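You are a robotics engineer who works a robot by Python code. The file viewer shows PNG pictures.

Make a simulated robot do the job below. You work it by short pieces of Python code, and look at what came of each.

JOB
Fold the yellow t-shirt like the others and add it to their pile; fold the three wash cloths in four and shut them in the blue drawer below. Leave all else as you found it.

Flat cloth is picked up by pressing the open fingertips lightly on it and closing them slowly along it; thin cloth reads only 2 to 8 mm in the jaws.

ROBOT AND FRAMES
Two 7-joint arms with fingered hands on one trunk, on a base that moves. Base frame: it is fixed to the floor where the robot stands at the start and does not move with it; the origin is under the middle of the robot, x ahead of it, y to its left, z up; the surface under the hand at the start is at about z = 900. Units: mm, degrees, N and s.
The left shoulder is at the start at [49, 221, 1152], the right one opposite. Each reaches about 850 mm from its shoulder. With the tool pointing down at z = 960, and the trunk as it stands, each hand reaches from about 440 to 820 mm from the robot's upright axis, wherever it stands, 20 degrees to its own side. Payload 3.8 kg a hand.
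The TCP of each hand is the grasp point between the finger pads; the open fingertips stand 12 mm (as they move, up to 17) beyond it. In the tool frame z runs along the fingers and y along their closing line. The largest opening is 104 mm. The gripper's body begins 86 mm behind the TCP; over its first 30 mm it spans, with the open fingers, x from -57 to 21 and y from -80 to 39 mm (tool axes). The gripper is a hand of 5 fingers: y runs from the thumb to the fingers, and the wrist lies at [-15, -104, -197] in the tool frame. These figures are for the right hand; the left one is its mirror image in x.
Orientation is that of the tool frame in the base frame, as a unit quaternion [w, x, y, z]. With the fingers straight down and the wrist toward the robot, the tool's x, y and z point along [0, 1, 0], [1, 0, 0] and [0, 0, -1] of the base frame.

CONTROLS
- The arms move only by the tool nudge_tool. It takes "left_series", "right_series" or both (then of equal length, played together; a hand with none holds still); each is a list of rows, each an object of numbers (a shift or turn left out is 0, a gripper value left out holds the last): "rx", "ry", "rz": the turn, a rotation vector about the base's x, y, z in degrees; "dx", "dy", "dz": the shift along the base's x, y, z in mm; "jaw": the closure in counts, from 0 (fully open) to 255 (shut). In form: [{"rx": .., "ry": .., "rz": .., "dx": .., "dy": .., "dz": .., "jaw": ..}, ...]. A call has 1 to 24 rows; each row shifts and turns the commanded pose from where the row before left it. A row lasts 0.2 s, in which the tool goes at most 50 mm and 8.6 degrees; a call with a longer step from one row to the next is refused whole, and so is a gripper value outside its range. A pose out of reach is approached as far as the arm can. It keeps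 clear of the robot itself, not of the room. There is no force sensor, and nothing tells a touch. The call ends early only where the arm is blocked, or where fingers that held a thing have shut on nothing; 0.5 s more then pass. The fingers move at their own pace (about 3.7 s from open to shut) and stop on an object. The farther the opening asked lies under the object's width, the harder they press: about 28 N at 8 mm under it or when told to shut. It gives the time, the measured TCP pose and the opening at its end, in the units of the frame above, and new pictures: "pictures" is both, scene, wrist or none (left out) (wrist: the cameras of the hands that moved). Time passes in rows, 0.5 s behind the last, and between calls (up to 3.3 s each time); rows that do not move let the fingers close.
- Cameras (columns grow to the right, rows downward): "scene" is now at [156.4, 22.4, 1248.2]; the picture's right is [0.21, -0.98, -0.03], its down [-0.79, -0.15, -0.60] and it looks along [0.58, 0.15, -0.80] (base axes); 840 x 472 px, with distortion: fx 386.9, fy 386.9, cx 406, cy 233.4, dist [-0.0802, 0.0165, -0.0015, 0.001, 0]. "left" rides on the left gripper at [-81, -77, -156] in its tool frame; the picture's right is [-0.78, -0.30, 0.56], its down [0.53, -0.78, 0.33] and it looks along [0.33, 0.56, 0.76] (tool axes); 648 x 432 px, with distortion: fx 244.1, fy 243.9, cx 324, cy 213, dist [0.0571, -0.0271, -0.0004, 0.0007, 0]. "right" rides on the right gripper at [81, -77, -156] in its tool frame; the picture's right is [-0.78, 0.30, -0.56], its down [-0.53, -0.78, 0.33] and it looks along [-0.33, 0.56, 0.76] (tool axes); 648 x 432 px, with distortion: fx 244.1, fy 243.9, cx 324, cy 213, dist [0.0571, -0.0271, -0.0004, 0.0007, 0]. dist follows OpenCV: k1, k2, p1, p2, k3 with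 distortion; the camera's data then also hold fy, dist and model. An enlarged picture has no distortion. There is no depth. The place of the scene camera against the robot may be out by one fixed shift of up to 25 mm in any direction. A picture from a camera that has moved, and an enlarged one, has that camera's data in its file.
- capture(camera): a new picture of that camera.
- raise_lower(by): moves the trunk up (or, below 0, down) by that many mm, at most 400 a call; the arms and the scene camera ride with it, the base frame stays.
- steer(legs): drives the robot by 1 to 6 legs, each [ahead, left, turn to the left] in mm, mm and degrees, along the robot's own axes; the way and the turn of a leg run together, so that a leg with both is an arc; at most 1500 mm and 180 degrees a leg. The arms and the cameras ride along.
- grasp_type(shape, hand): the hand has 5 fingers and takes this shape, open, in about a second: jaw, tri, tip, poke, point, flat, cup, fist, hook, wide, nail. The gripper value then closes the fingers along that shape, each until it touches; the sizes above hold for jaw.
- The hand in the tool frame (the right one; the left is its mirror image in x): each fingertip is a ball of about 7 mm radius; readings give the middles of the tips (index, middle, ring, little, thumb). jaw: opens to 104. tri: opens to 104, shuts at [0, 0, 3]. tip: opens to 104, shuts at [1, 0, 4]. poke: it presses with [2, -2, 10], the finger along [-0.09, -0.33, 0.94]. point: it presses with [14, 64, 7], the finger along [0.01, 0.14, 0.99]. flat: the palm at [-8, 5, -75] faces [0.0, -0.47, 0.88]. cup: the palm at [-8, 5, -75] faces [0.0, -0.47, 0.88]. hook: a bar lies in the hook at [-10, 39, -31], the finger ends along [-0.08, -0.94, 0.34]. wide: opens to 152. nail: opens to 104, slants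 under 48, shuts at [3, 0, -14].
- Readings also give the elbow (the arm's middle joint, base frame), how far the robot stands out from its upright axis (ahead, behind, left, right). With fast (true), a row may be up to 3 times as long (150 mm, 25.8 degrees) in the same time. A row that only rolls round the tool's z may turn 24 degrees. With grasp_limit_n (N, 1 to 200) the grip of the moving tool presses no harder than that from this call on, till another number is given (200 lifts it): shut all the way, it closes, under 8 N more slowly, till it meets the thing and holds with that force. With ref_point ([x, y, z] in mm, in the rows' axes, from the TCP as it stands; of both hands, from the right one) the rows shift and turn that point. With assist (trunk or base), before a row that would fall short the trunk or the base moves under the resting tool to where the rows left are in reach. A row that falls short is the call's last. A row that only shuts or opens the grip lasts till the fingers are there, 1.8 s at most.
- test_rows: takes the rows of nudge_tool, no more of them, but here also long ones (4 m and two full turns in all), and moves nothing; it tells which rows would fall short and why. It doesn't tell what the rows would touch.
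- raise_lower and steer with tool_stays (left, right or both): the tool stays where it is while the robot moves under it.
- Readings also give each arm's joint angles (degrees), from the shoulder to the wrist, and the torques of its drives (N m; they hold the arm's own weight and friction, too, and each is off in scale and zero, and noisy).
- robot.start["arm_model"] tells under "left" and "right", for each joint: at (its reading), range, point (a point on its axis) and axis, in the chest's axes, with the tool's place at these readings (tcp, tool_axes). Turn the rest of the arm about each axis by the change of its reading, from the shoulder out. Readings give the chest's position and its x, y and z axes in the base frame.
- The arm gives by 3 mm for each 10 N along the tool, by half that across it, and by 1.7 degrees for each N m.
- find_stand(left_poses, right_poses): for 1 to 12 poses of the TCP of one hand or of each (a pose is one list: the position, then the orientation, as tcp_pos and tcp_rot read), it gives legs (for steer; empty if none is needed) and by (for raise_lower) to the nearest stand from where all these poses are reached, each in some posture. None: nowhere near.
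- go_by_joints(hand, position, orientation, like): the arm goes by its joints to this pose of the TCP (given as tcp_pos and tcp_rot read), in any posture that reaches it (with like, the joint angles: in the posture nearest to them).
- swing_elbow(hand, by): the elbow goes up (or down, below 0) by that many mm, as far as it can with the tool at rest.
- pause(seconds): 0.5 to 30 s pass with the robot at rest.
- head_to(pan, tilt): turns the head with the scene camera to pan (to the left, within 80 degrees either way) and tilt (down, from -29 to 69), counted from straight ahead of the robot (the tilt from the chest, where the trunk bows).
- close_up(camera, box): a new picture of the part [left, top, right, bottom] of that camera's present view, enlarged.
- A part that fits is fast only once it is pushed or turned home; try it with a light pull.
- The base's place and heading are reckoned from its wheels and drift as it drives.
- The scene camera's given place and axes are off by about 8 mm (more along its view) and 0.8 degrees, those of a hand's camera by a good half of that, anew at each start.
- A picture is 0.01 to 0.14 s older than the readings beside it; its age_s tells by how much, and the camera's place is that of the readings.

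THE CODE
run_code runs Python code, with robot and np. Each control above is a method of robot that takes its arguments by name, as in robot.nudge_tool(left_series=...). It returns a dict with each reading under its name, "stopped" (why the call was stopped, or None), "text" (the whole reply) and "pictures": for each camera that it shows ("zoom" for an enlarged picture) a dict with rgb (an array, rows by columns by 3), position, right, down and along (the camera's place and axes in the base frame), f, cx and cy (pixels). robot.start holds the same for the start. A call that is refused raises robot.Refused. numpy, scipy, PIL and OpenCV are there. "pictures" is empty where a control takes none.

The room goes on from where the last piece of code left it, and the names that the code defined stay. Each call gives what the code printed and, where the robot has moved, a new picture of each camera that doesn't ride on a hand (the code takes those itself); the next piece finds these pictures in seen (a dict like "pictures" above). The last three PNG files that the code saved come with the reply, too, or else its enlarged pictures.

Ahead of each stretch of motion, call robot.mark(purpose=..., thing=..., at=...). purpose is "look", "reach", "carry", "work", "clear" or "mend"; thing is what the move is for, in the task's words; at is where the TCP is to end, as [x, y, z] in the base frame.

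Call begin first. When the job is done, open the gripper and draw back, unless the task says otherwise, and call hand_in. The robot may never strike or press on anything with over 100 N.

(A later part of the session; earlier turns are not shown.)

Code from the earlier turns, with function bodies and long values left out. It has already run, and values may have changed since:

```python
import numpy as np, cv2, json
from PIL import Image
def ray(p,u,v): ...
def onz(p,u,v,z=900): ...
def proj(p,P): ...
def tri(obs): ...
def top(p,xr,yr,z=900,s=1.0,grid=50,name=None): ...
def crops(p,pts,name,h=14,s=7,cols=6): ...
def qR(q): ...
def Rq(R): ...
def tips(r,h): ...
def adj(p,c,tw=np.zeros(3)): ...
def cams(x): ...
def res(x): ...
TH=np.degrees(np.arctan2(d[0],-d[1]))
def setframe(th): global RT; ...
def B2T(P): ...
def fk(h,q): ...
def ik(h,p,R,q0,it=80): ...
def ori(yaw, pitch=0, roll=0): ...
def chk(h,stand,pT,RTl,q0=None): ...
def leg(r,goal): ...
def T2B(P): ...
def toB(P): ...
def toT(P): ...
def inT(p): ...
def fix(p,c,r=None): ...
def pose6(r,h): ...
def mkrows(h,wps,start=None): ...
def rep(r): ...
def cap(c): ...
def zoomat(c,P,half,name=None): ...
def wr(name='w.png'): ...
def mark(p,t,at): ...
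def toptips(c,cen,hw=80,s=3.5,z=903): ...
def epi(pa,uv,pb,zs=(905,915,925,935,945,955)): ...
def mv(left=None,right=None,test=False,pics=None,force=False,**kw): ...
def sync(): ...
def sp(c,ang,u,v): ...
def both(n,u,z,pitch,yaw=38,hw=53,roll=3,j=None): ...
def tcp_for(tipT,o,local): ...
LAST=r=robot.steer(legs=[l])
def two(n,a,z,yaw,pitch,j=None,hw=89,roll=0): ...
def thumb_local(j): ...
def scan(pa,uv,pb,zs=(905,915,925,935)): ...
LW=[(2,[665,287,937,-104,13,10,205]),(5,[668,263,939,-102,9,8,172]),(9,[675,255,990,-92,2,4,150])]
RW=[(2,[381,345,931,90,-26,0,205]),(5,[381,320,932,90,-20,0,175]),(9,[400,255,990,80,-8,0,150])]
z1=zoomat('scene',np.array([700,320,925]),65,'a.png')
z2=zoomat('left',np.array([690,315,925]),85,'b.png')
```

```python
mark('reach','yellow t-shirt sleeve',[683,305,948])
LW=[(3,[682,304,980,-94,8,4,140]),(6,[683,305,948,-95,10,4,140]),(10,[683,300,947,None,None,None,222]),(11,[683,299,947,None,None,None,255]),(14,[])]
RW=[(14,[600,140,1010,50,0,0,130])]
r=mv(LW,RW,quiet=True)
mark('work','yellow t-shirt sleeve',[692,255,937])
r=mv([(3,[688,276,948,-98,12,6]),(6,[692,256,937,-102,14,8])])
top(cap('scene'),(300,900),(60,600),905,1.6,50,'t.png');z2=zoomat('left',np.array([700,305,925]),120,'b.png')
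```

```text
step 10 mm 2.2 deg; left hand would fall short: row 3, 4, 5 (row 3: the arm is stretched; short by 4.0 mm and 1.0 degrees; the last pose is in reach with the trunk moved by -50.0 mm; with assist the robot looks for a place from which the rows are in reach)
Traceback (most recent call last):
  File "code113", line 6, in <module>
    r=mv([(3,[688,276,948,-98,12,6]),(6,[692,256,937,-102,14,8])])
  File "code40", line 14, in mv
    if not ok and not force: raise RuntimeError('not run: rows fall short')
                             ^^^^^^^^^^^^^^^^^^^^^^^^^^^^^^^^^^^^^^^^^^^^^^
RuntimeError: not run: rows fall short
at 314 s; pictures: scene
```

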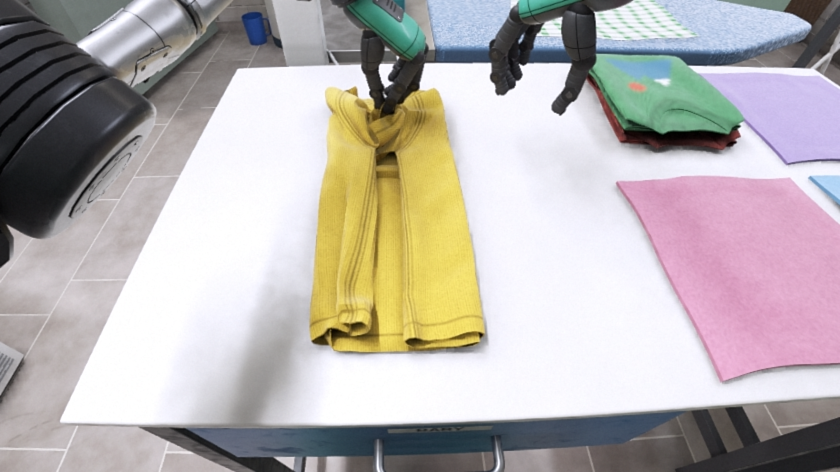

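```python
LW=[(3,[687,276,947,-94,7,4]),(6,[690,256,937,-94,4,6])]
r=mv(LW)
top(cap('scene'),(300,900),(60,600),905,1.6,50,'t.png');z2=zoomat('left',np.array([700,305,925]),120,'b.png')
```

```text
left [689.5 257.1 937.  -93.9   4.2   5.9] cmd [690. 256. 937. -94.   4.   6. 255.] w 0.0 tipz [925.2 925.7 932.4 946.  927.5]
    q [92.5, -8.3, -58.0, 14.9, 87.3, -78.8, -77.4] tq [17.51, -0.85, 3.16, 4.56, 0.62, 0.35, 0.1] elb [ 374.3  440.9 1141.9]
right [ 600.6  139.9 1010.2   50.1    0.1    0.1] cmd [ 600.  140. 1010.   50.    0.    0.  130.] w 50.2 tipz [ 999.3  998.6 1003.2 1015.6 1000.9]
    q [99.7, 52.9, -83.6, 95.8, 97.0, -61.1, -8.2] tq [18.94, -2.2, 6.06, 0.45, 0.32, 0.76, -0.3] elb [ 286.8 -149.3 1163.1]
t 319.8 stopped None chest [  49.2  287.8 1157.7]
at 320 s; pictures: scene, t.png, b.png
```

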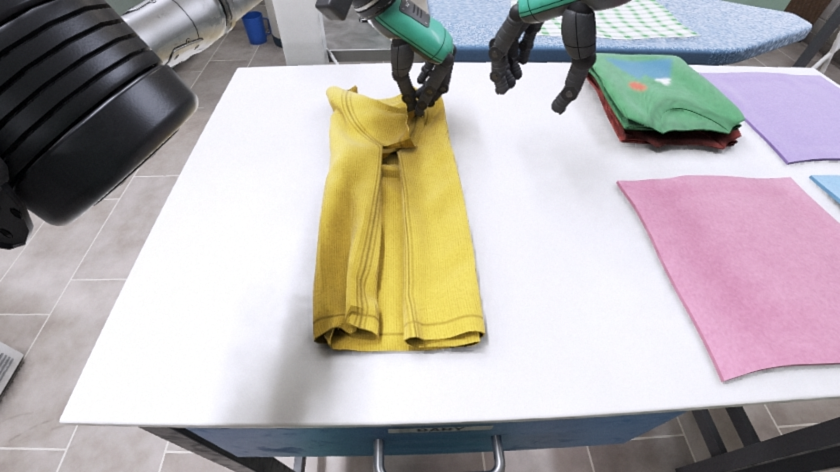

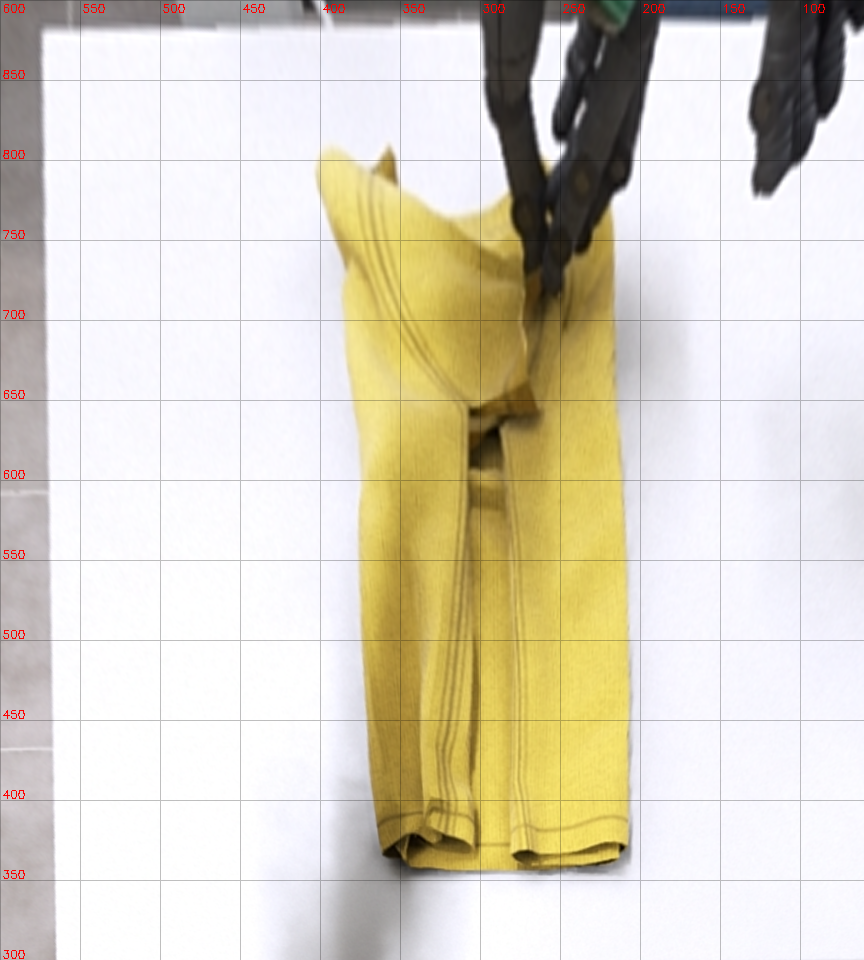

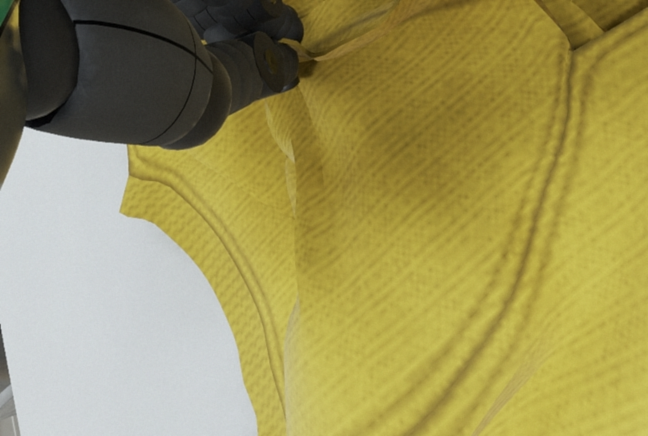

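```python
mark('clear','yellow t-shirt',[690,380,1010])
LW=[(2,[689,249,936,-92,0,5,205]),(5,[688,230,937,-88,-6,3,175]),(9,[680,245,990,-75,-6,0,150]),(16,[690,400,1020,-40,-5,0,90])]
RW=[(8,[]),(16,[690,180,1020,40,-5,0,90])]
r=mv(LW,RW)
top(cap('scene'),(300,900),(60,600),905,1.6,50,'t.png');wr()
```

```text
left [ 690.2  399.4 1019.7  -40.    -4.9    0.2] cmd [ 690.  400. 1020.  -40.   -5.    0.   90.] w 67.5 tipz [1012.2 1011.7 1016.1 1029.4 1006.9]
    q [89.6, 37.0, -67.9, 77.6, 80.9, -63.3, -2.1] tq [16.29, 0.02, 8.3, 2.0, 0.11, 0.98, 0.07] elb [ 338.   662.  1127.1]
right [ 689.8  180.3 1020.1   40.    -4.8    0.2] cmd [ 690.  180. 1020.   40.   -5.    0.   90.] w 64.5 tipz [1012.7 1012.4 1016.3 1027.9 1007. ]
    q [99.9, 37.9, -83.8, 76.9, 90.9, -55.9, -1.2] tq [22.78, -2.02, 5.68, 1.03, 0.21, 0.72, -0.26] elb [ 335.4  -90.5 1164. ]
t 324.1 stopped None chest [  49.3  287.4 1157.2]
at 324 s; pictures: scene, t.png, w.png
```

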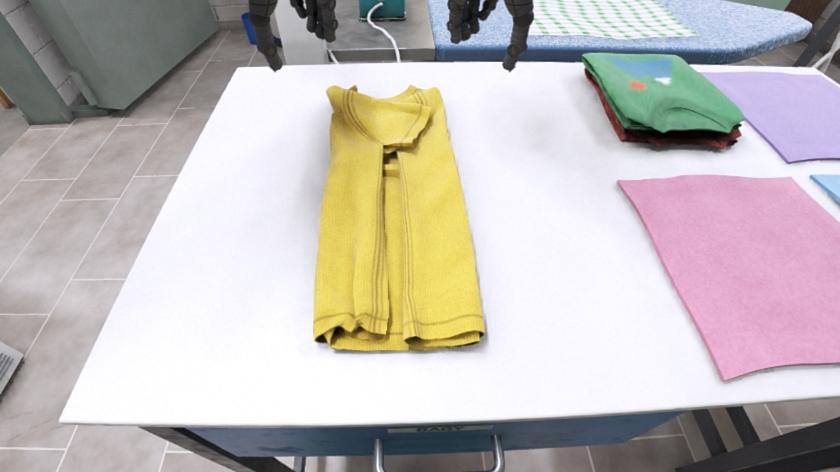

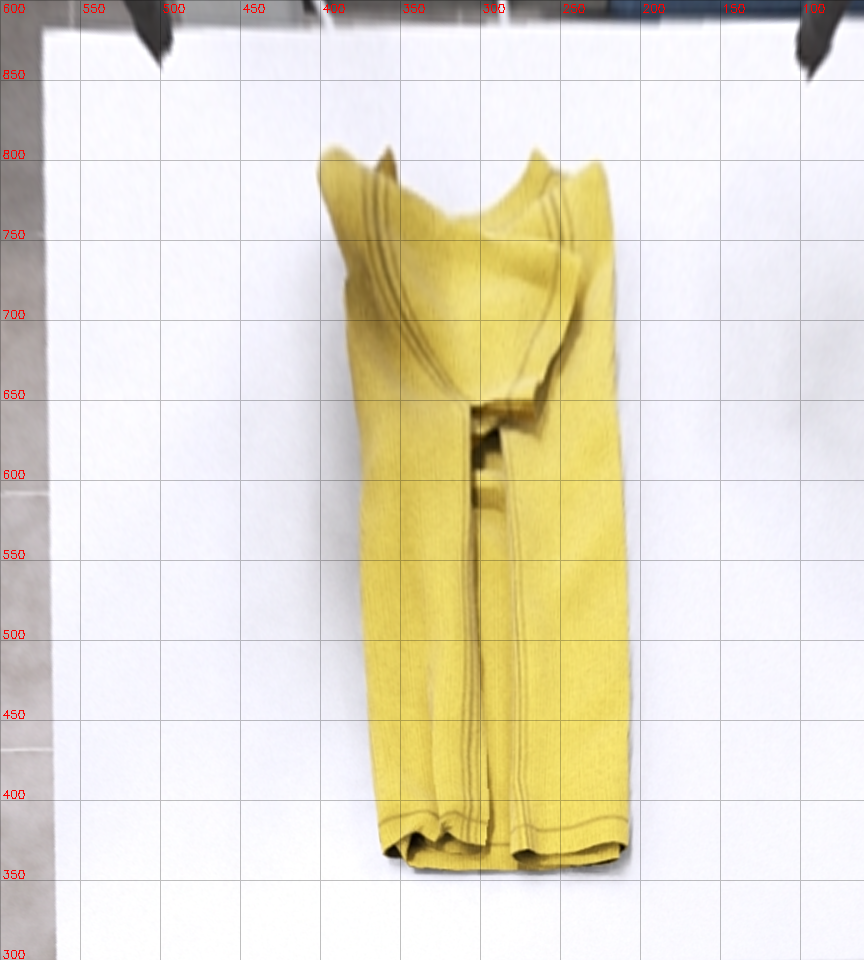

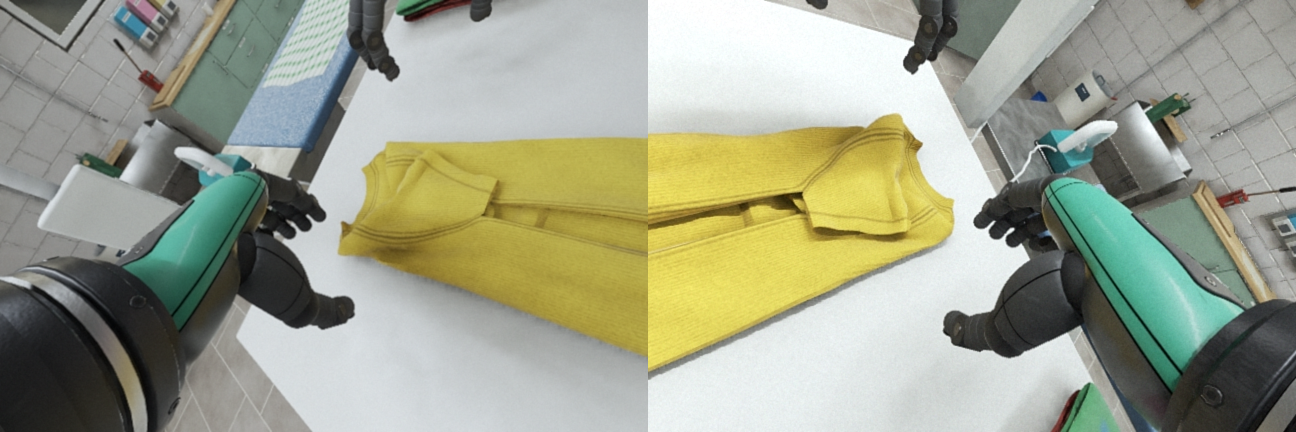

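```python
z1=zoomat('scene',np.array([730,300,915]),75,'a.png');z2=zoomat('left',np.array([730,320,915]),100,'b.png');z3=zoomat('right',np.array([730,285,915]),100,'c.png')
```

```text
at 324 s; pictures: a.png, b.png, c.png
```

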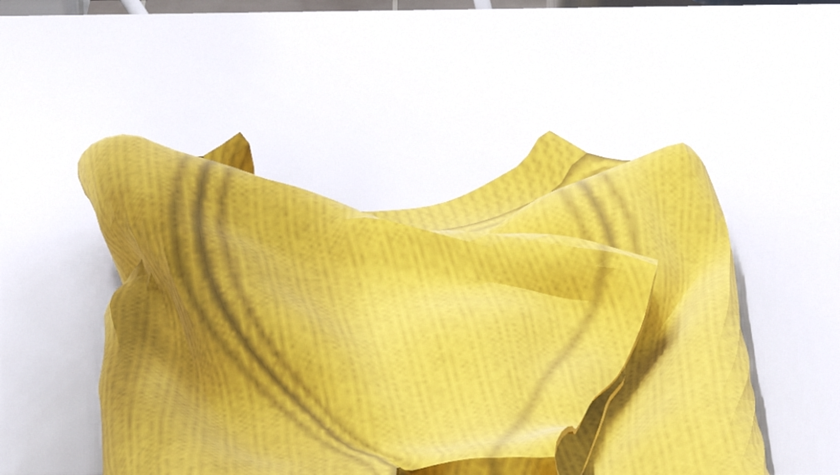

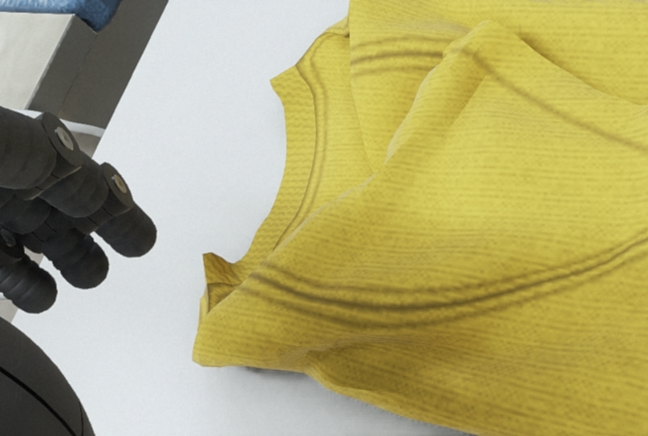

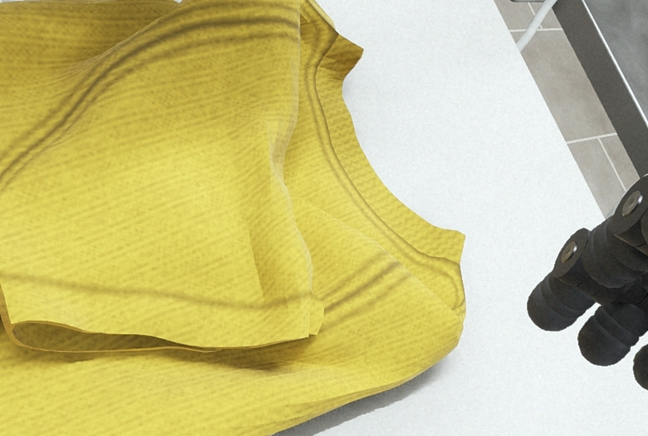

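```python
print('collar L',tri([(z1,240,132),(z2,204,253),(z3,362,50)]))
print('collar R',tri([(z1,550,131),(z2,271,82),(z3,464,235)]))
print('cuff outer',tri([(z1,657,261),(z2,490,20),(z3,312,336)]))
print('sh R',tri([(z1,683,143),(z3,461,335)]))
print('sh L',tri([(z1,85,152),(z2,194,360)]))
print('seam L top',tri([(z1,210,160),(z2,252,275)]))
print('seam R top',tri([(z1,592,177),(z3,392,265)]),tri([(z1,592,177),(z2,352,57)]))
print('kink L',tri([(z1,140,262),(z2,305,355)]))
Image.fromarray(np.hstack([top(cap('left'),(560,860),(180,420),915,2.4,20),top(cap('right'),(560,860),(180,420),915,2.4,20)])).save('c.png')
```

```text
collar L (array([772.5, 350.3, 925. ]), [1.1, 1.4, 1.6])
collar R (array([787.8, 264.7, 916. ]), [0.5, 1.5, 2.0])
cuff outer (array([694.9, 239.2, 932.4]), [1.2, 2.8, 3.3])
sh R (array([761.3, 226.7, 925. ]), [2.4, 2.4])
sh L (array([747.2, 390.4, 932.7]), [0.4, 0.4])
seam L top (array([735.3, 354.6, 937.4]), [0.6, 0.6])
seam R top (array([740.5, 255.7, 929. ]), [1.2, 1.2]) (array([744.2, 254.6, 926. ]), [0.1, 0.1])
kink L (array([710.9, 372.8, 922.5]), [0.3, 0.3])
at 324 s; pictures: c.png
```

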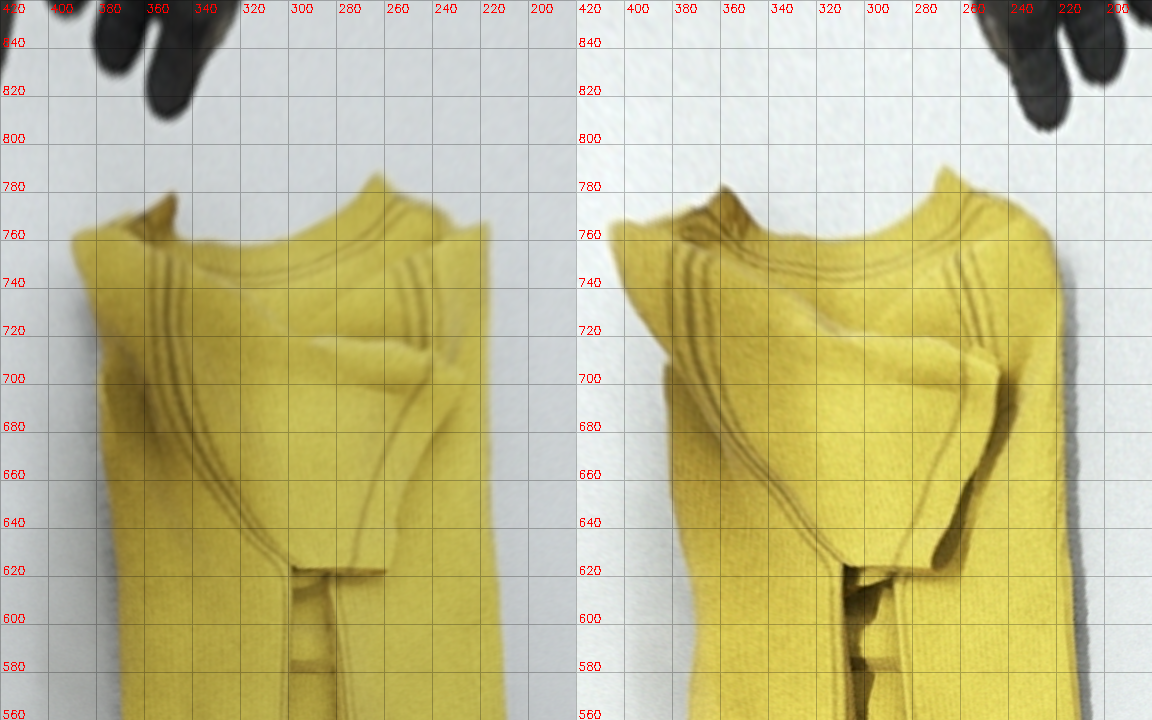

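```python
def tipsat(h,p6,j):
    g=(104*(1-j/255)+14)/2;s=1 if h=='right' else -1
    T=np.array([[6*s,g,3],[-11*s,g,4],[-28*s,g,0],[-43*s,g,-19],[0,-g,2]])
    return (np.array(p6[:3])+T@ori(*p6[3:6]).T).round(1)
GR=[761,247,915,22,-3,12];GL=[748,350,914,-22,-3,-12]
print(tipsat('right',GR,78));print(tipsat('left',GL,90))
print(mv([(10,GL+[90])],[(10,GR+[78])],test=True))
for st in (-60,-120,-180):
  for pit in (-35,-45,-55):
    out=[]
    for h,b,s in (('left',352,-1),('right',232,1)):
        q,e,P=chk(h,(st,290,0),[425,b,945],ori(22*s,pit,12*s),LAST[h+'_joints'] if h+'_joints' in LAST else None)
        out.append((np.round(q).tolist(),np.round(e,1).tolist() if hasattr(e,'__len__') else round(e,1),P[3].round().tolist()))
    print(st,pit,out)
print([k for k in LAST.keys()])
```

```text
[[798.6 269.2 915.6]
 [804.9 254.  911.1]
 [811.4 237.8 911.4]
 [817.7 220.3 926.9]
 [721.  231.3 910.8]]
[[783.3 328.7 914.4]
 [789.7 343.9 909.9]
 [796.2 360.1 910.3]
 [802.4 377.6 925.8]
 [710.3 364.8 909.9]]
step 21 mm 3.1 deg; every row is in reach
True
-60 -35 [([9.0, 28.0, -17.0, 134.0, 26.0, -49.0, 17.0], np.float64(0.1), [23.0, 642.0, 891.0]), ([54.0, 64.0, -67.0, 134.0, 4.0, -38.0, 77.0], np.float64(0.1), [108.0, -181.0, 1054.0])]
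-60 -45 [([2.0, 28.0, -16.0, 133.0, 24.0, -33.0, 12.0], np.float64(0.2), [-10.0, 641.0, 889.0]), ([45.0, 64.0, -65.0, 133.0, -23.0, -33.0, 93.0], np.float64(0.0), [90.0, -182.0, 1038.0])]
-60 -55 [([-3.0, 29.0, -17.0, 130.0, 23.0, -16.0, 9.0], np.float64(0.2), [-31.0, 644.0, 891.0]), ([36.0, 62.0, -62.0, 130.0, -52.0, -32.0, 112.0], np.float64(0.1), [76.0, -178.0, 1018.0])]
-120 -35 [([20.0, 26.0, -20.0, 121.0, 30.0, -47.0, 13.0], np.float64(0.1), [12.0, 631.0, 897.0]), ([58.0, 57.0, -66.0, 121.0, 12.0, -33.0, 69.0], np.float64(0.1), [76.0, -162.0, 1044.0])]
-120 -45 [([14.0, 27.0, -19.0, 121.0, 29.0, -32.0, 10.0], np.float64(0.2), [-16.0, 634.0, 891.0]), ([48.0, 57.0, -62.0, 121.0, -14.0, -27.0, 85.0], np.float64(0.2), [57.0, -161.0, 1022.0])]
-120 -55 [([10.0, 28.0, -20.0, 119.0, 28.0, -16.0, 7.0], np.float64(0.3), [-34.0, 640.0, 891.0]), ([36.0, 54.0, -54.0, 119.0, -45.0, -23.0, 105.0], np.float64(0.2), [35.0, -152.0, 991.0])]
-180 -35 [([30.0, 23.0, -22.0, 108.0, 35.0, -45.0, 9.0], np.float64(0.0), [-2.0, 617.0, 910.0]), ([62.0, 50.0, -67.0, 108.0, 21.0, -28.0, 59.0], np.float64(0.0), [46.0, -137.0, 1040.0])]
-180 -45 [([25.0, 25.0, -22.0, 108.0, 35.0, -30.0, 6.0], np.float64(0.0), [-25.0, 624.0, 902.0]), ([52.0, 49.0, -61.0, 108.0, -4.0, -21.0, 75.0], np.float64(0.1), [26.0, -136.0, 1012.0])]
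-180 -55 [([22.0, 28.0, -25.0, 106.0, 35.0, -13.0, 4.0], np.float64(0.1), [-39.0, 636.0, 903.0]), ([38.0, 44.0, -48.0, 106.0, -35.0, -14.0, 92.0], np.float64(0.1), [-1.0, -118.0, 966.0])]
['stopped', 'text', 't', 'left_tcp_pos', 'left_tcp_rot', 'left_gripper_width', 'left_shape', 'left_fingertips', 'left_joint angles', 'left_joint torques', 'left_elbow', 'right_tcp_pos', 'right_tcp_rot', 'right_gripper_width', 'right_shape', 'right_fingertips', 'right_joint angles', 'right_joint torques', 'right_elbow', "left joints allow a turn about the tool's z of", "right joints allow a turn about the tool's z of", 'trunk travel left (down, up)', 'robot x, y, heading', 'stands out', 'chest position', 'chest axes', 'head pan, tilt', 'pictures']
at 324 s; pictures: scene
```

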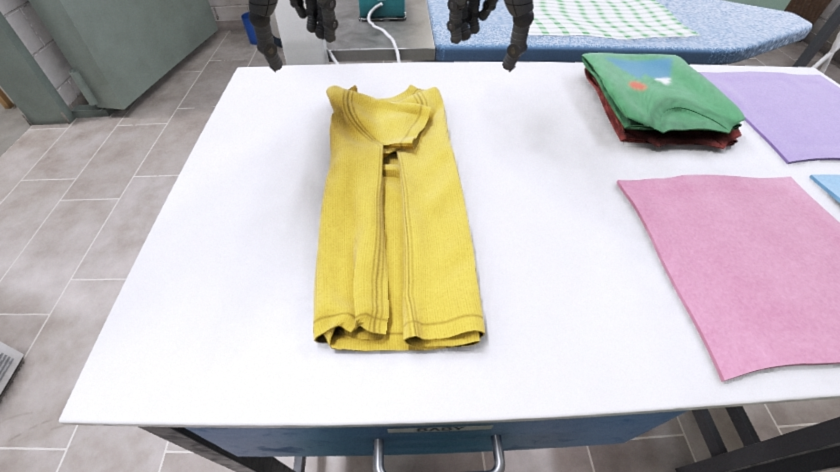

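```python
mark('reach','yellow t-shirt',[719,362,912])
LW=[(7,[748,350,950,-22,-3,-12,90]),(11,[748,350,915]),(12,[748,350,911.5])]
RW=[(7,[761,247,950,22,-3,12,78]),(11,[761,247,916]),(12,[761,247,912.5])]
r=mv(LW,RW)
a=zoomat('left',np.array([748,350,910]),110);b=zoomat('right',np.array([761,247,910]),110)
Image.fromarray(np.hstack([a['rgb'],b['rgb']])).save('c.png')
```

```text
left [747.6 349.7 916.1 -22.1  -2.7 -11.9] cmd [748.  350.  911.5 -22.   -3.  -12.   90. ] w 66.7 tipz [908.4 904.3 904.9 914.6 905.1]
    q [82.8, 20.1, -69.2, 52.9, 75.2, -52.7, 9.8] tq [14.1, -1.2, 3.91, 2.55, -0.04, 0.21, -0.02] elb [ 365.9  582.7 1090.9]
right [760.8 246.8 916.7  21.9  -2.7  12.1] cmd [761.  247.  912.5  22.   -3.   12.   78. ] w 69.1 tipz [909.3 905.5 905.6 914.6 904.9]
    q [90.5, 14.3, -84.8, 43.1, 90.2, -46.6, 7.3] tq [20.66, -2.89, 2.18, 1.51, 0.18, 0.14, -0.5] elb [ 375.7   22.4 1120. ]
t 327.0 stopped None chest [  47.6  287.4 1158.3]
at 327 s; pictures: scene, c.png
```

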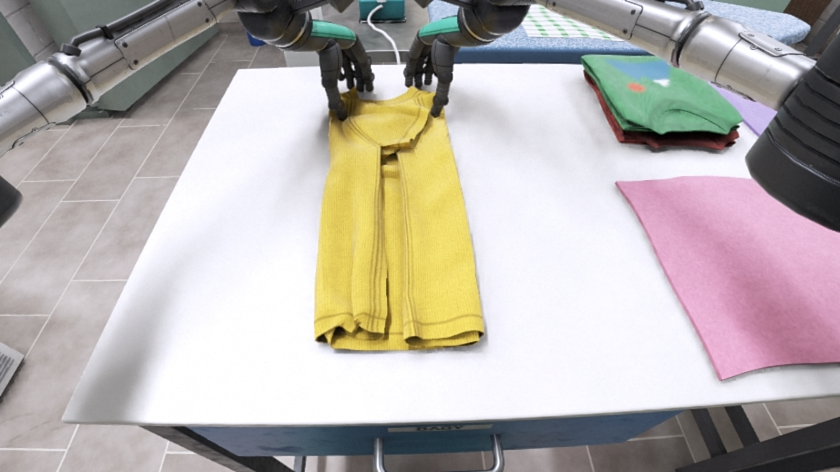

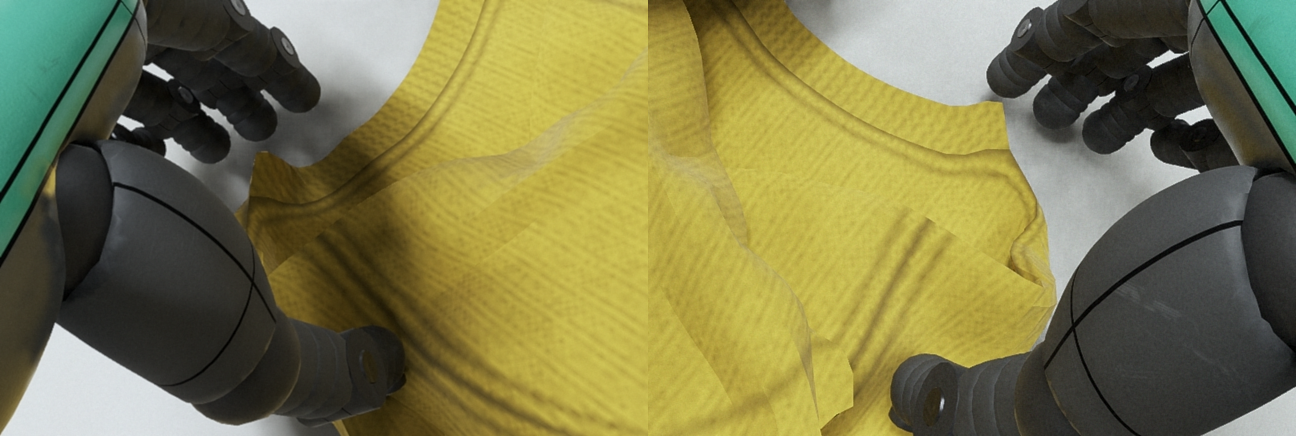

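```python
LW=[(1,[748,350,912,-22,-1,-12]),(12,[723,360,912,None,None,None,222]),(13,[719,362,912,None,None,None,255]),(16,[])]
RW=[(1,[761,247,913,22,-1,12]),(12,[733.5,236,913,None,None,None,222]),(13,[729.5,234,913,None,None,None,255]),(16,[])]
r=mv(LW,RW)
a=zoomat('left',np.array([719,362,915]),110);b=zoomat('right',np.array([730,234,915]),110)
Image.fromarray(np.hstack([a['rgb'],b['rgb']])).save('c.png');zoomat('scene',np.array([720,300,920]),80,'a.png');
```

```text
left [718.  361.  913.9 -22.2  -1.1 -12. ] cmd [719. 362. 912. -22.  -1. -12. 255.] w 9.5 tipz [905.  902.1 901.3 909.9 909.5]
    q [82.3, 27.5, -71.8, 65.0, 74.8, -54.1, 16.1] tq [15.24, 0.8, 6.4, 1.9, -0.05, 0.18, 0.01] elb [ 354.  618. 1089.]
right [730.7 234.2 915.8  21.9  -1.5  12.3] cmd [729.5 234.  913.   22.   -1.   12.  255. ] w 9.2 tipz [907.6 902.9 903.8 912.  911.7]
    q [92.0, 23.4, -88.8, 58.7, 87.8, -46.2, 16.5] tq [21.07, -1.67, 3.17, 0.92, 0.17, -0.06, -0.33] elb [ 366.2  -23.6 1125. ]
t 330.9 stopped None chest [  48.6  287.3 1157.5]
at 331 s; pictures: scene, c.png, a.png
```

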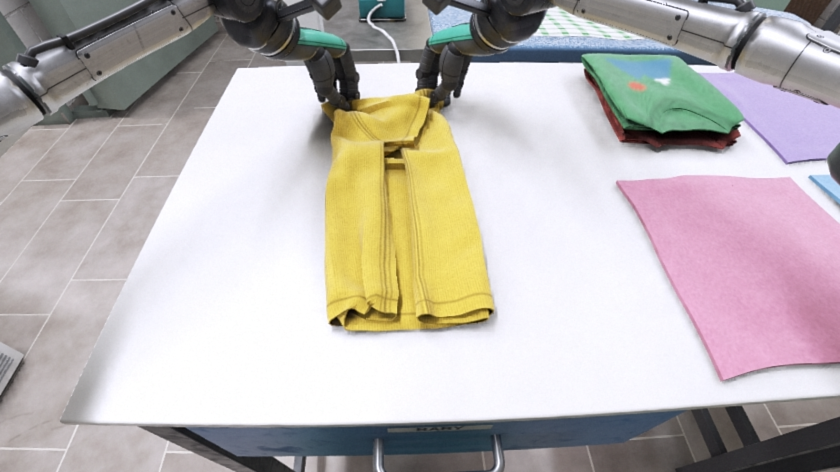

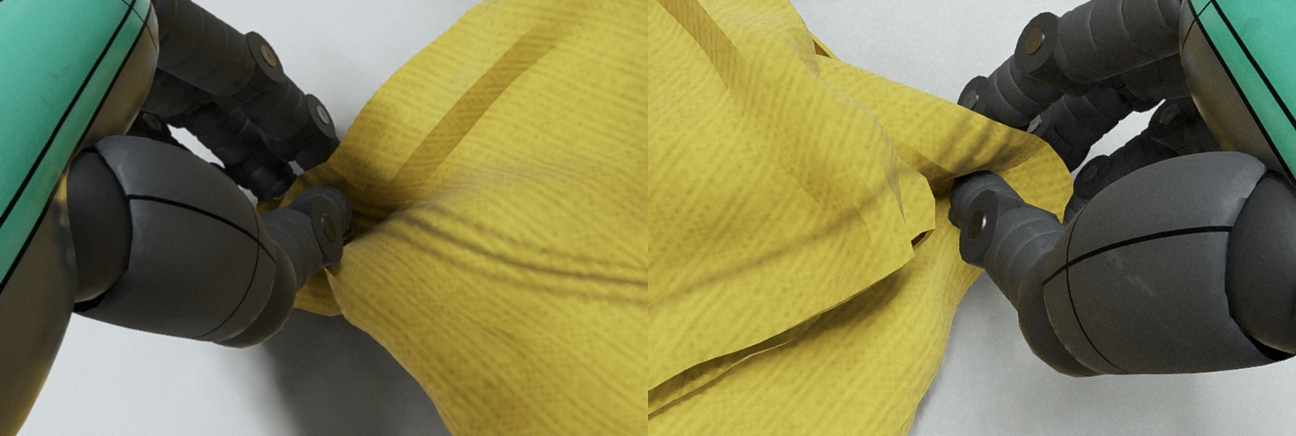

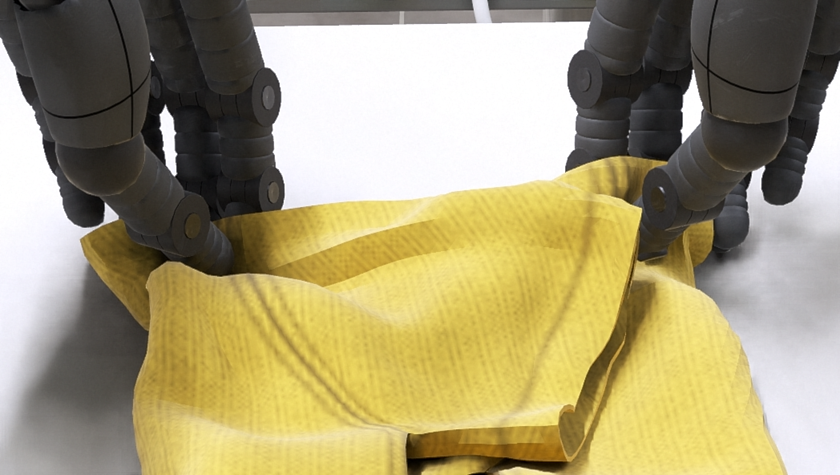

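```python
top(cap('scene'),(300,900),(60,600),905,1.6,50,'t.png')
mark('work','yellow t-shirt',[455,345,945])
LW=[(3,[714,361,940,-22,-5,-12]),(7,[690,360,990,-22,-14,-12])]
RW=[(3,[722,234,940,22,-5,12]),(7,[696,232,990,22,-14,12])]
r=mv(LW,RW)
wr();zoomat('scene',np.array([690,295,960]),110,'a.png');
```

```text
left [690.1 359.2 990.5 -22.  -13.9 -12.1] cmd [690. 360. 990. -22. -14. -12. 255.] w 5.7 tipz [983.  980.2 980.1 988.2 984.6]
    q [82.6, 40.2, -69.6, 88.2, 66.6, -48.8, 29.2] tq [15.24, 0.4, 8.98, 1.3, -0.22, 0.83, -0.04] elb [ 325.2  675.  1100. ]
right [696.5 231.9 989.4  22.3 -13.9  12.1] cmd [696. 232. 990.  22. -14.  12. 255.] w 7.3 tipz [981.9 979.9 978.3 986.7 984.8]
    q [95.8, 38.6, -87.9, 85.3, 73.6, -40.2, 33.8] tq [21.67, -1.87, 6.38, 0.29, 0.02, 0.62, -0.36] elb [ 334.3  -92.8 1145.9]
t 332.9 stopped None chest [  49.3  287.6 1158. ]
at 334 s; pictures: scene, t.png, w.png, a.png
```

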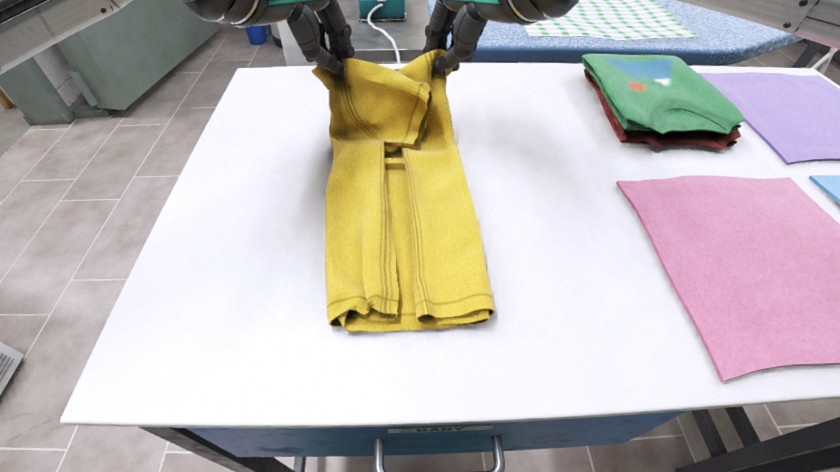

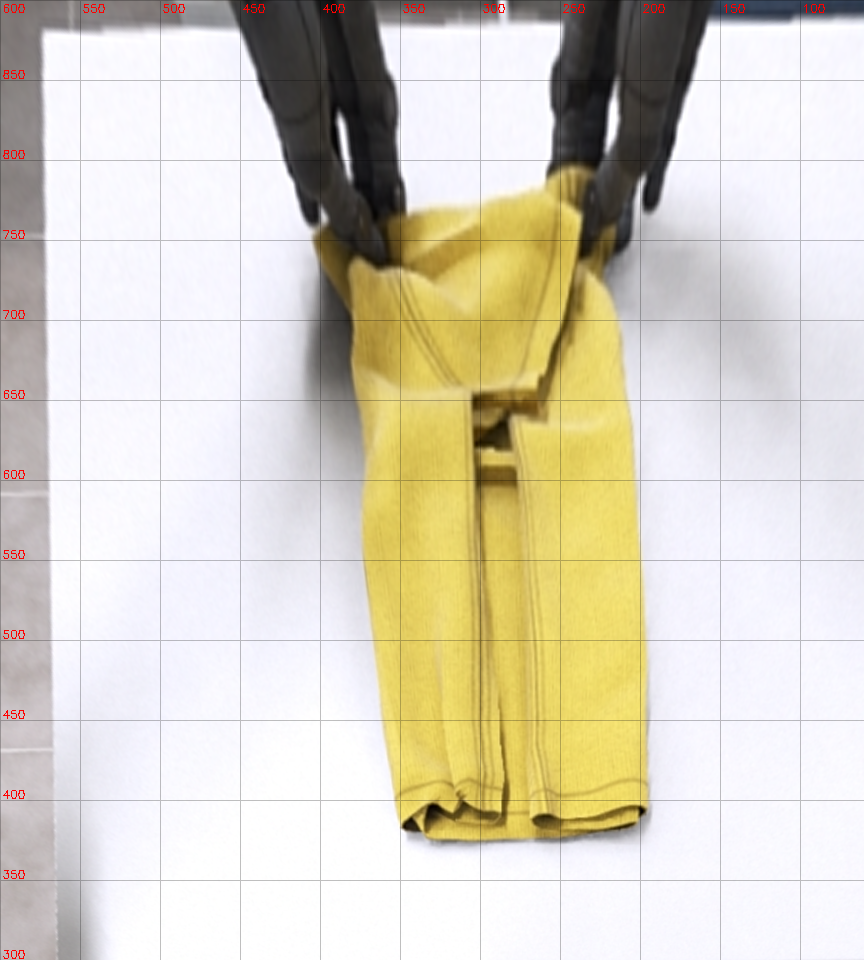

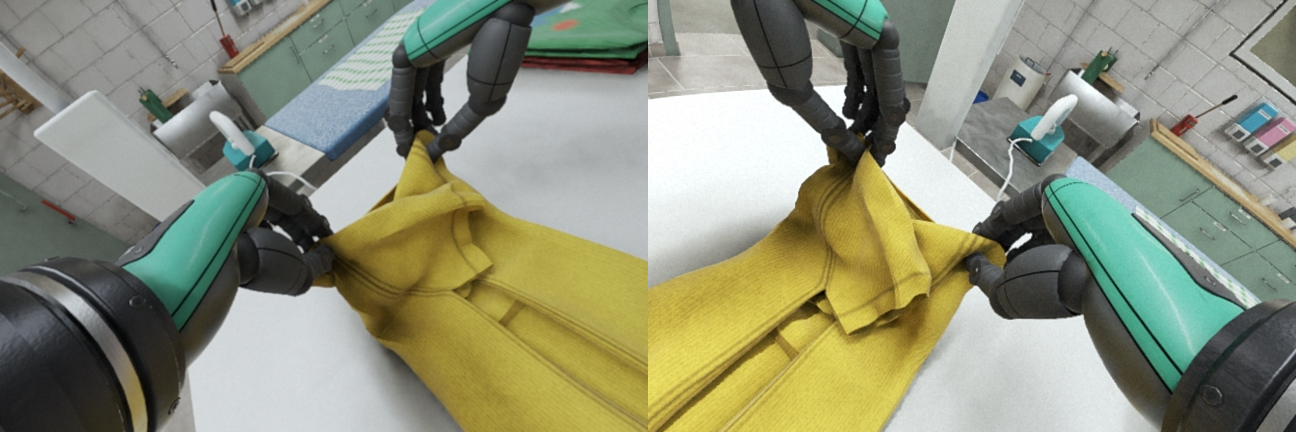

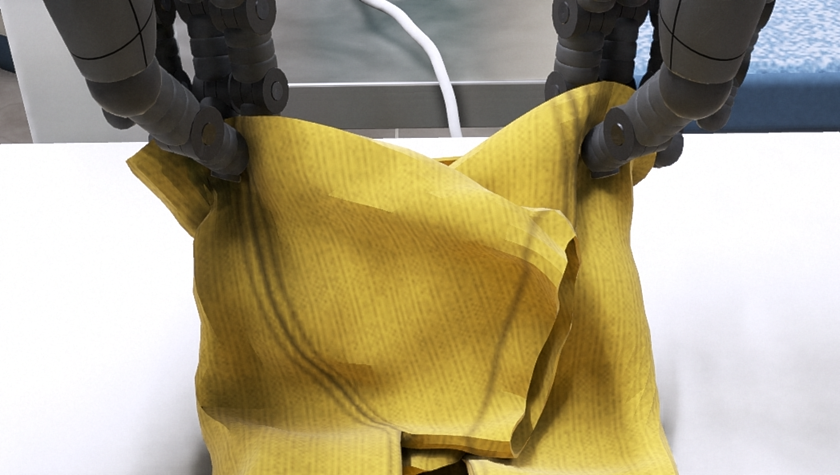

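```python
LW=[(4,[668,358,1022,-22,-26,-12])]
RW=[(4,[672,231,1022,22,-26,12])]
r=mv(LW,RW,quiet=True)
l=leg(LAST,(-132,277,0));print(l)
LAST=r=robot.steer(legs=[l]);sync();rep(r)
print(toT(list(r['robot x, y, heading'][:2])+[0]),r['robot x, y, heading'][2]-TH)
top(cap('scene'),(250,900),(60,600),905,1.5,50,'t.png');wr()
```

```text
[-170.14639091243666, -13.265525138724055, 0.19737315552158208]
left [ 494.9  347.2 1021.8  -21.7  -25.9  -12.1] cmd [ 494.9  347.2 1021.8  -21.7  -25.9  -12.1  255. ] w 5.7 tipz [1017.8 1014.4 1013.2 1021.1 1016.5]
    q [78.3, 48.0, -66.7, 102.2, 53.9, -40.9, 39.6] tq [14.08, 1.39, 9.14, 1.81, -0.28, 0.97, 0.03] elb [ 121.8  695.  1091. ]
right [ 499.9  220.8 1021.    22.5  -25.8   11.8] cmd [ 499.9  220.8 1021.    22.5  -25.8   11.8  255. ] w 6.5 tipz [1016.5 1013.8 1011.6 1019.7 1016.5]
    q [94.6, 47.5, -86.8, 100.4, 54.5, -33.4, 50.0] tq [20.19, -1.7, 6.1, 0.47, -0.04, 0.62, -0.33] elb [ 134.9 -141.4 1142.1]
t 337.4 stopped None chest [-122.8  274.2 1157.5]
[-135.   274.2    0. ] 0.002626844478417212
at 338 s; pictures: scene, t.png, w.png
```

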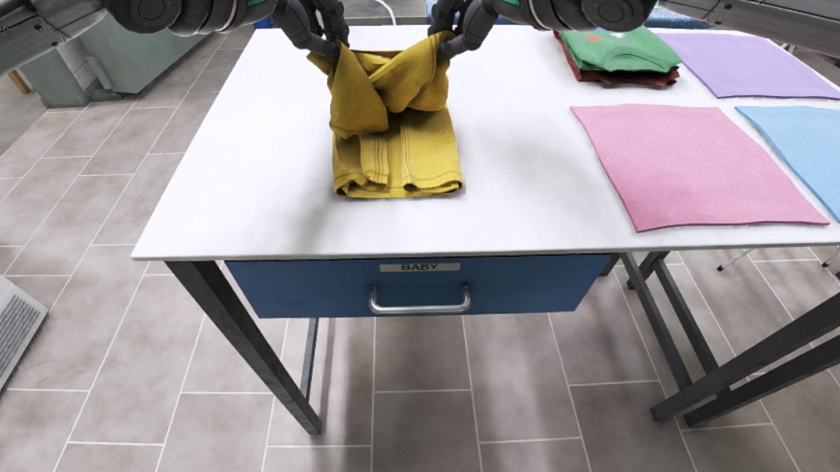

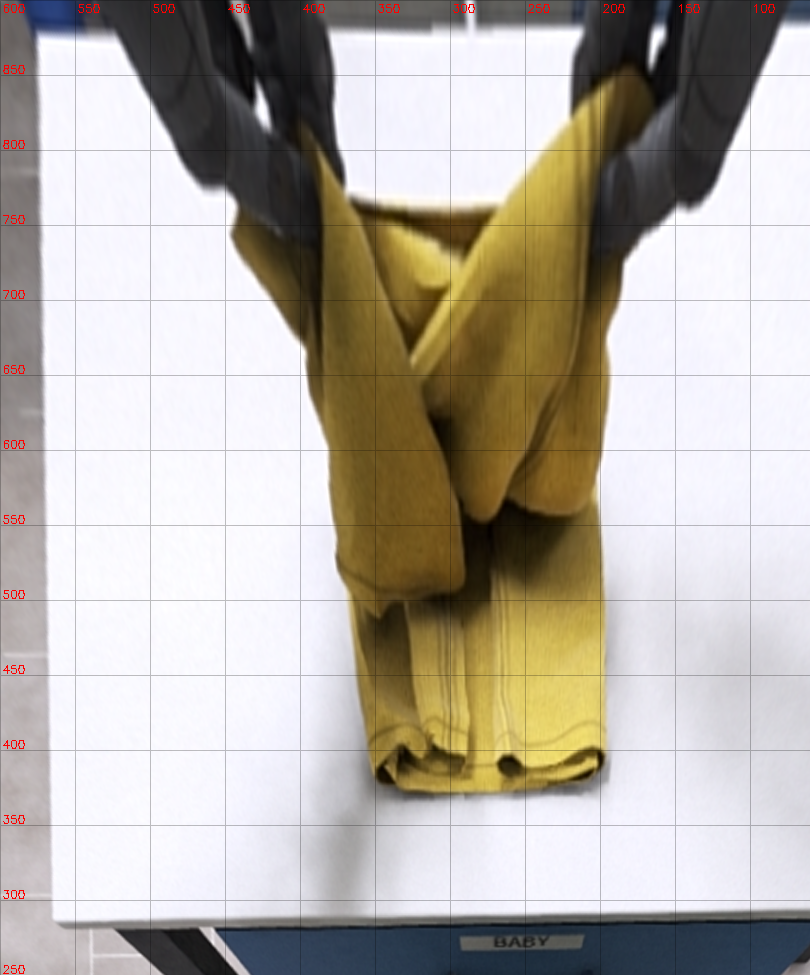

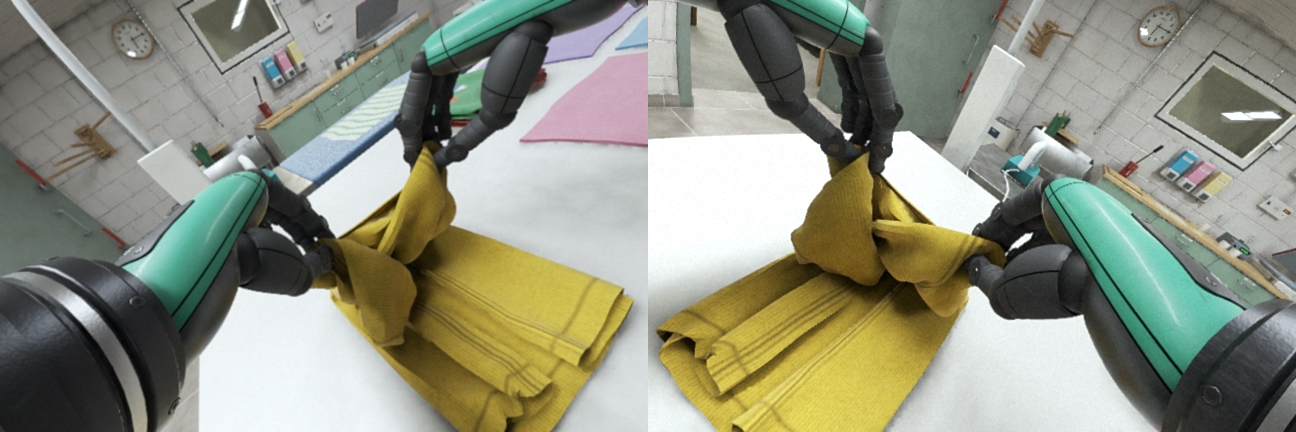

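```python
z1=zoomat('scene',np.array([480,290,960]),100,'a.png');z2=zoomat('left',np.array([490,310,960]),120,'b.png');z3=zoomat('right',np.array([490,300,965]),140,'c.png')
```

```text
at 338 s; pictures: a.png, b.png, c.png
```

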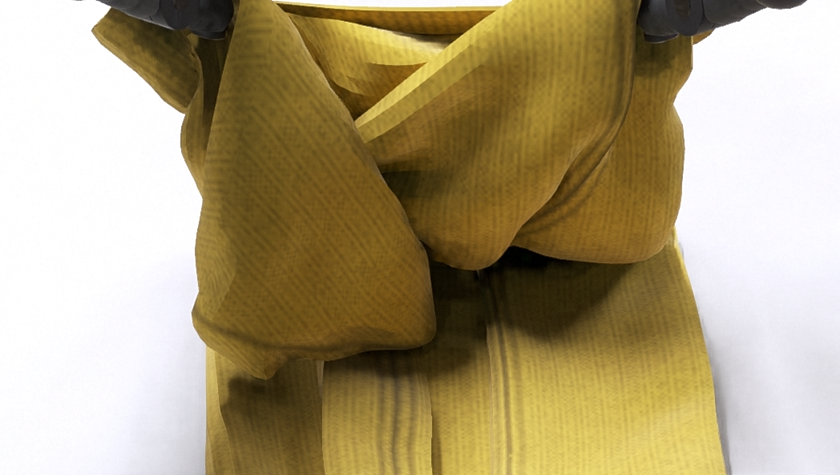

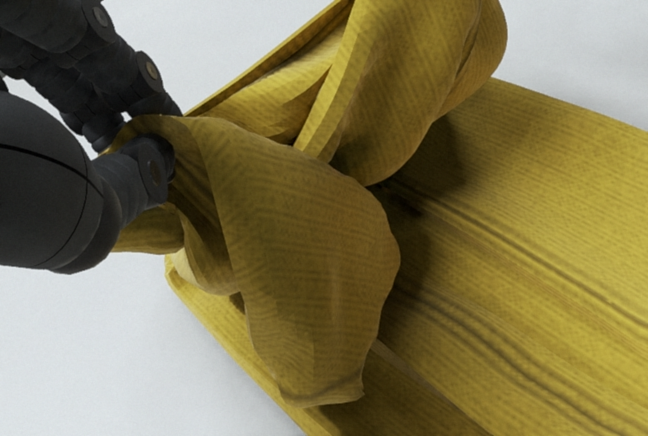

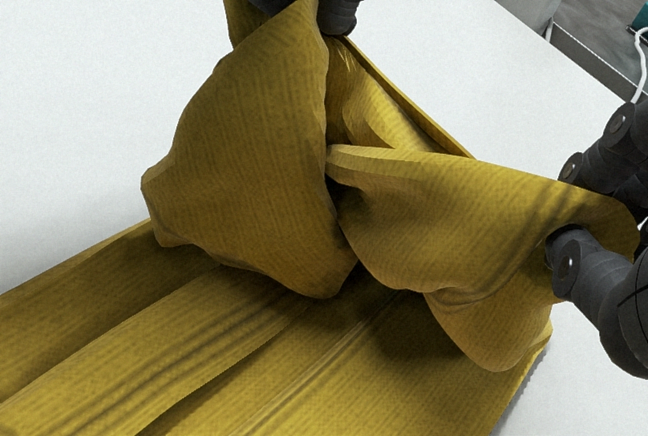

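```python
print('tip',tri([(z1,265,378),(z2,361,397),(z3,162,244)]))
print('left',tri([(z1,194,312),(z2,280,392),(z3,142,182)]))
print('right',tri([(z1,433,340),(z2,400,265),(z3,332,296)]))
print('R belly',tri([(z1,655,255),(z3,495,372)]))
print('sh L',tri([(z1,94,27),(z2,118,250)]))
for uv in ((167,270),): print(onz(z2,*uv,910))
print(onz(z3,550,338,910))
```

```text
tip (array([461.1, 341.1, 925.4]), [1.0, 1.9, 2.2])
left (array([465.1, 360. , 945.5]), [1.6, 1.2, 1.7])
right (array([502.8, 290.7, 908.1]), [1.1, 6.3, 5.2])
R belly (array([523.9, 214. , 928. ]), [0.5, 0.5])
sh L (array([ 456.4,  370.2, 1038.8]), [2.1, 2.1])
[572.8 365.6 910. ]
[577.3 202.4 910. ]
at 338 s; pictures: none, as the robot has not moved
```

```python
def pr(n,a,c,z,pit,j=None,hw=63,yaw=22,roll=12): return (n,[a,c+hw,z,-yaw,pit,-roll,j]),(n,[a,c-hw,z,yaw,pit,roll,j])
W=[pr(3,490,263,1022,-30),pr(7,464,266,990,-38),pr(13,428,278,948,-46)]
LW,RW=[w[0] for w in W],[w[1] for w in W]
mark('work','yellow t-shirt',LW[-1][1])
r=mv(LW,RW)
top(cap('scene'),(250,700),(100,460),915,2,50,'t.png');wr();zoomat('scene',np.array([450,280,930]),110,'a.png');
```

```text
left [427.4 340.6 948.6 -22.  -46.  -11.7] cmd [428. 341. 948. -22. -46. -12. 255.] w 5.7 tipz [948.9 946.  943.1 950.2 943.3]
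    q [37.7, 51.8, -48.4, 118.5, -3.5, -23.4, 67.8] tq [9.87, 3.03, 7.86, 4.66, -0.42, 0.48, 0.05] elb [ 30.2 711.6 990. ]
right [427.4 215.1 949.3  21.7 -46.2  12.2] cmd [428. 215. 948.  22. -46.  12. 255.] w 6.5 tipz [949.7 946.8 942.8 949.5 944.9]
    q [50.6, 56.1, -63.3, 118.6, -15.6, -25.7, 87.4] tq [14.68, 0.31, 5.63, 4.8, -0.2, 0.1, -0.28] elb [  52.5 -173.9 1025.1]
t 340.5 stopped None chest [-123.5  274.1 1156.3]
at 342 s; pictures: scene, t.png, w.png, a.png
```

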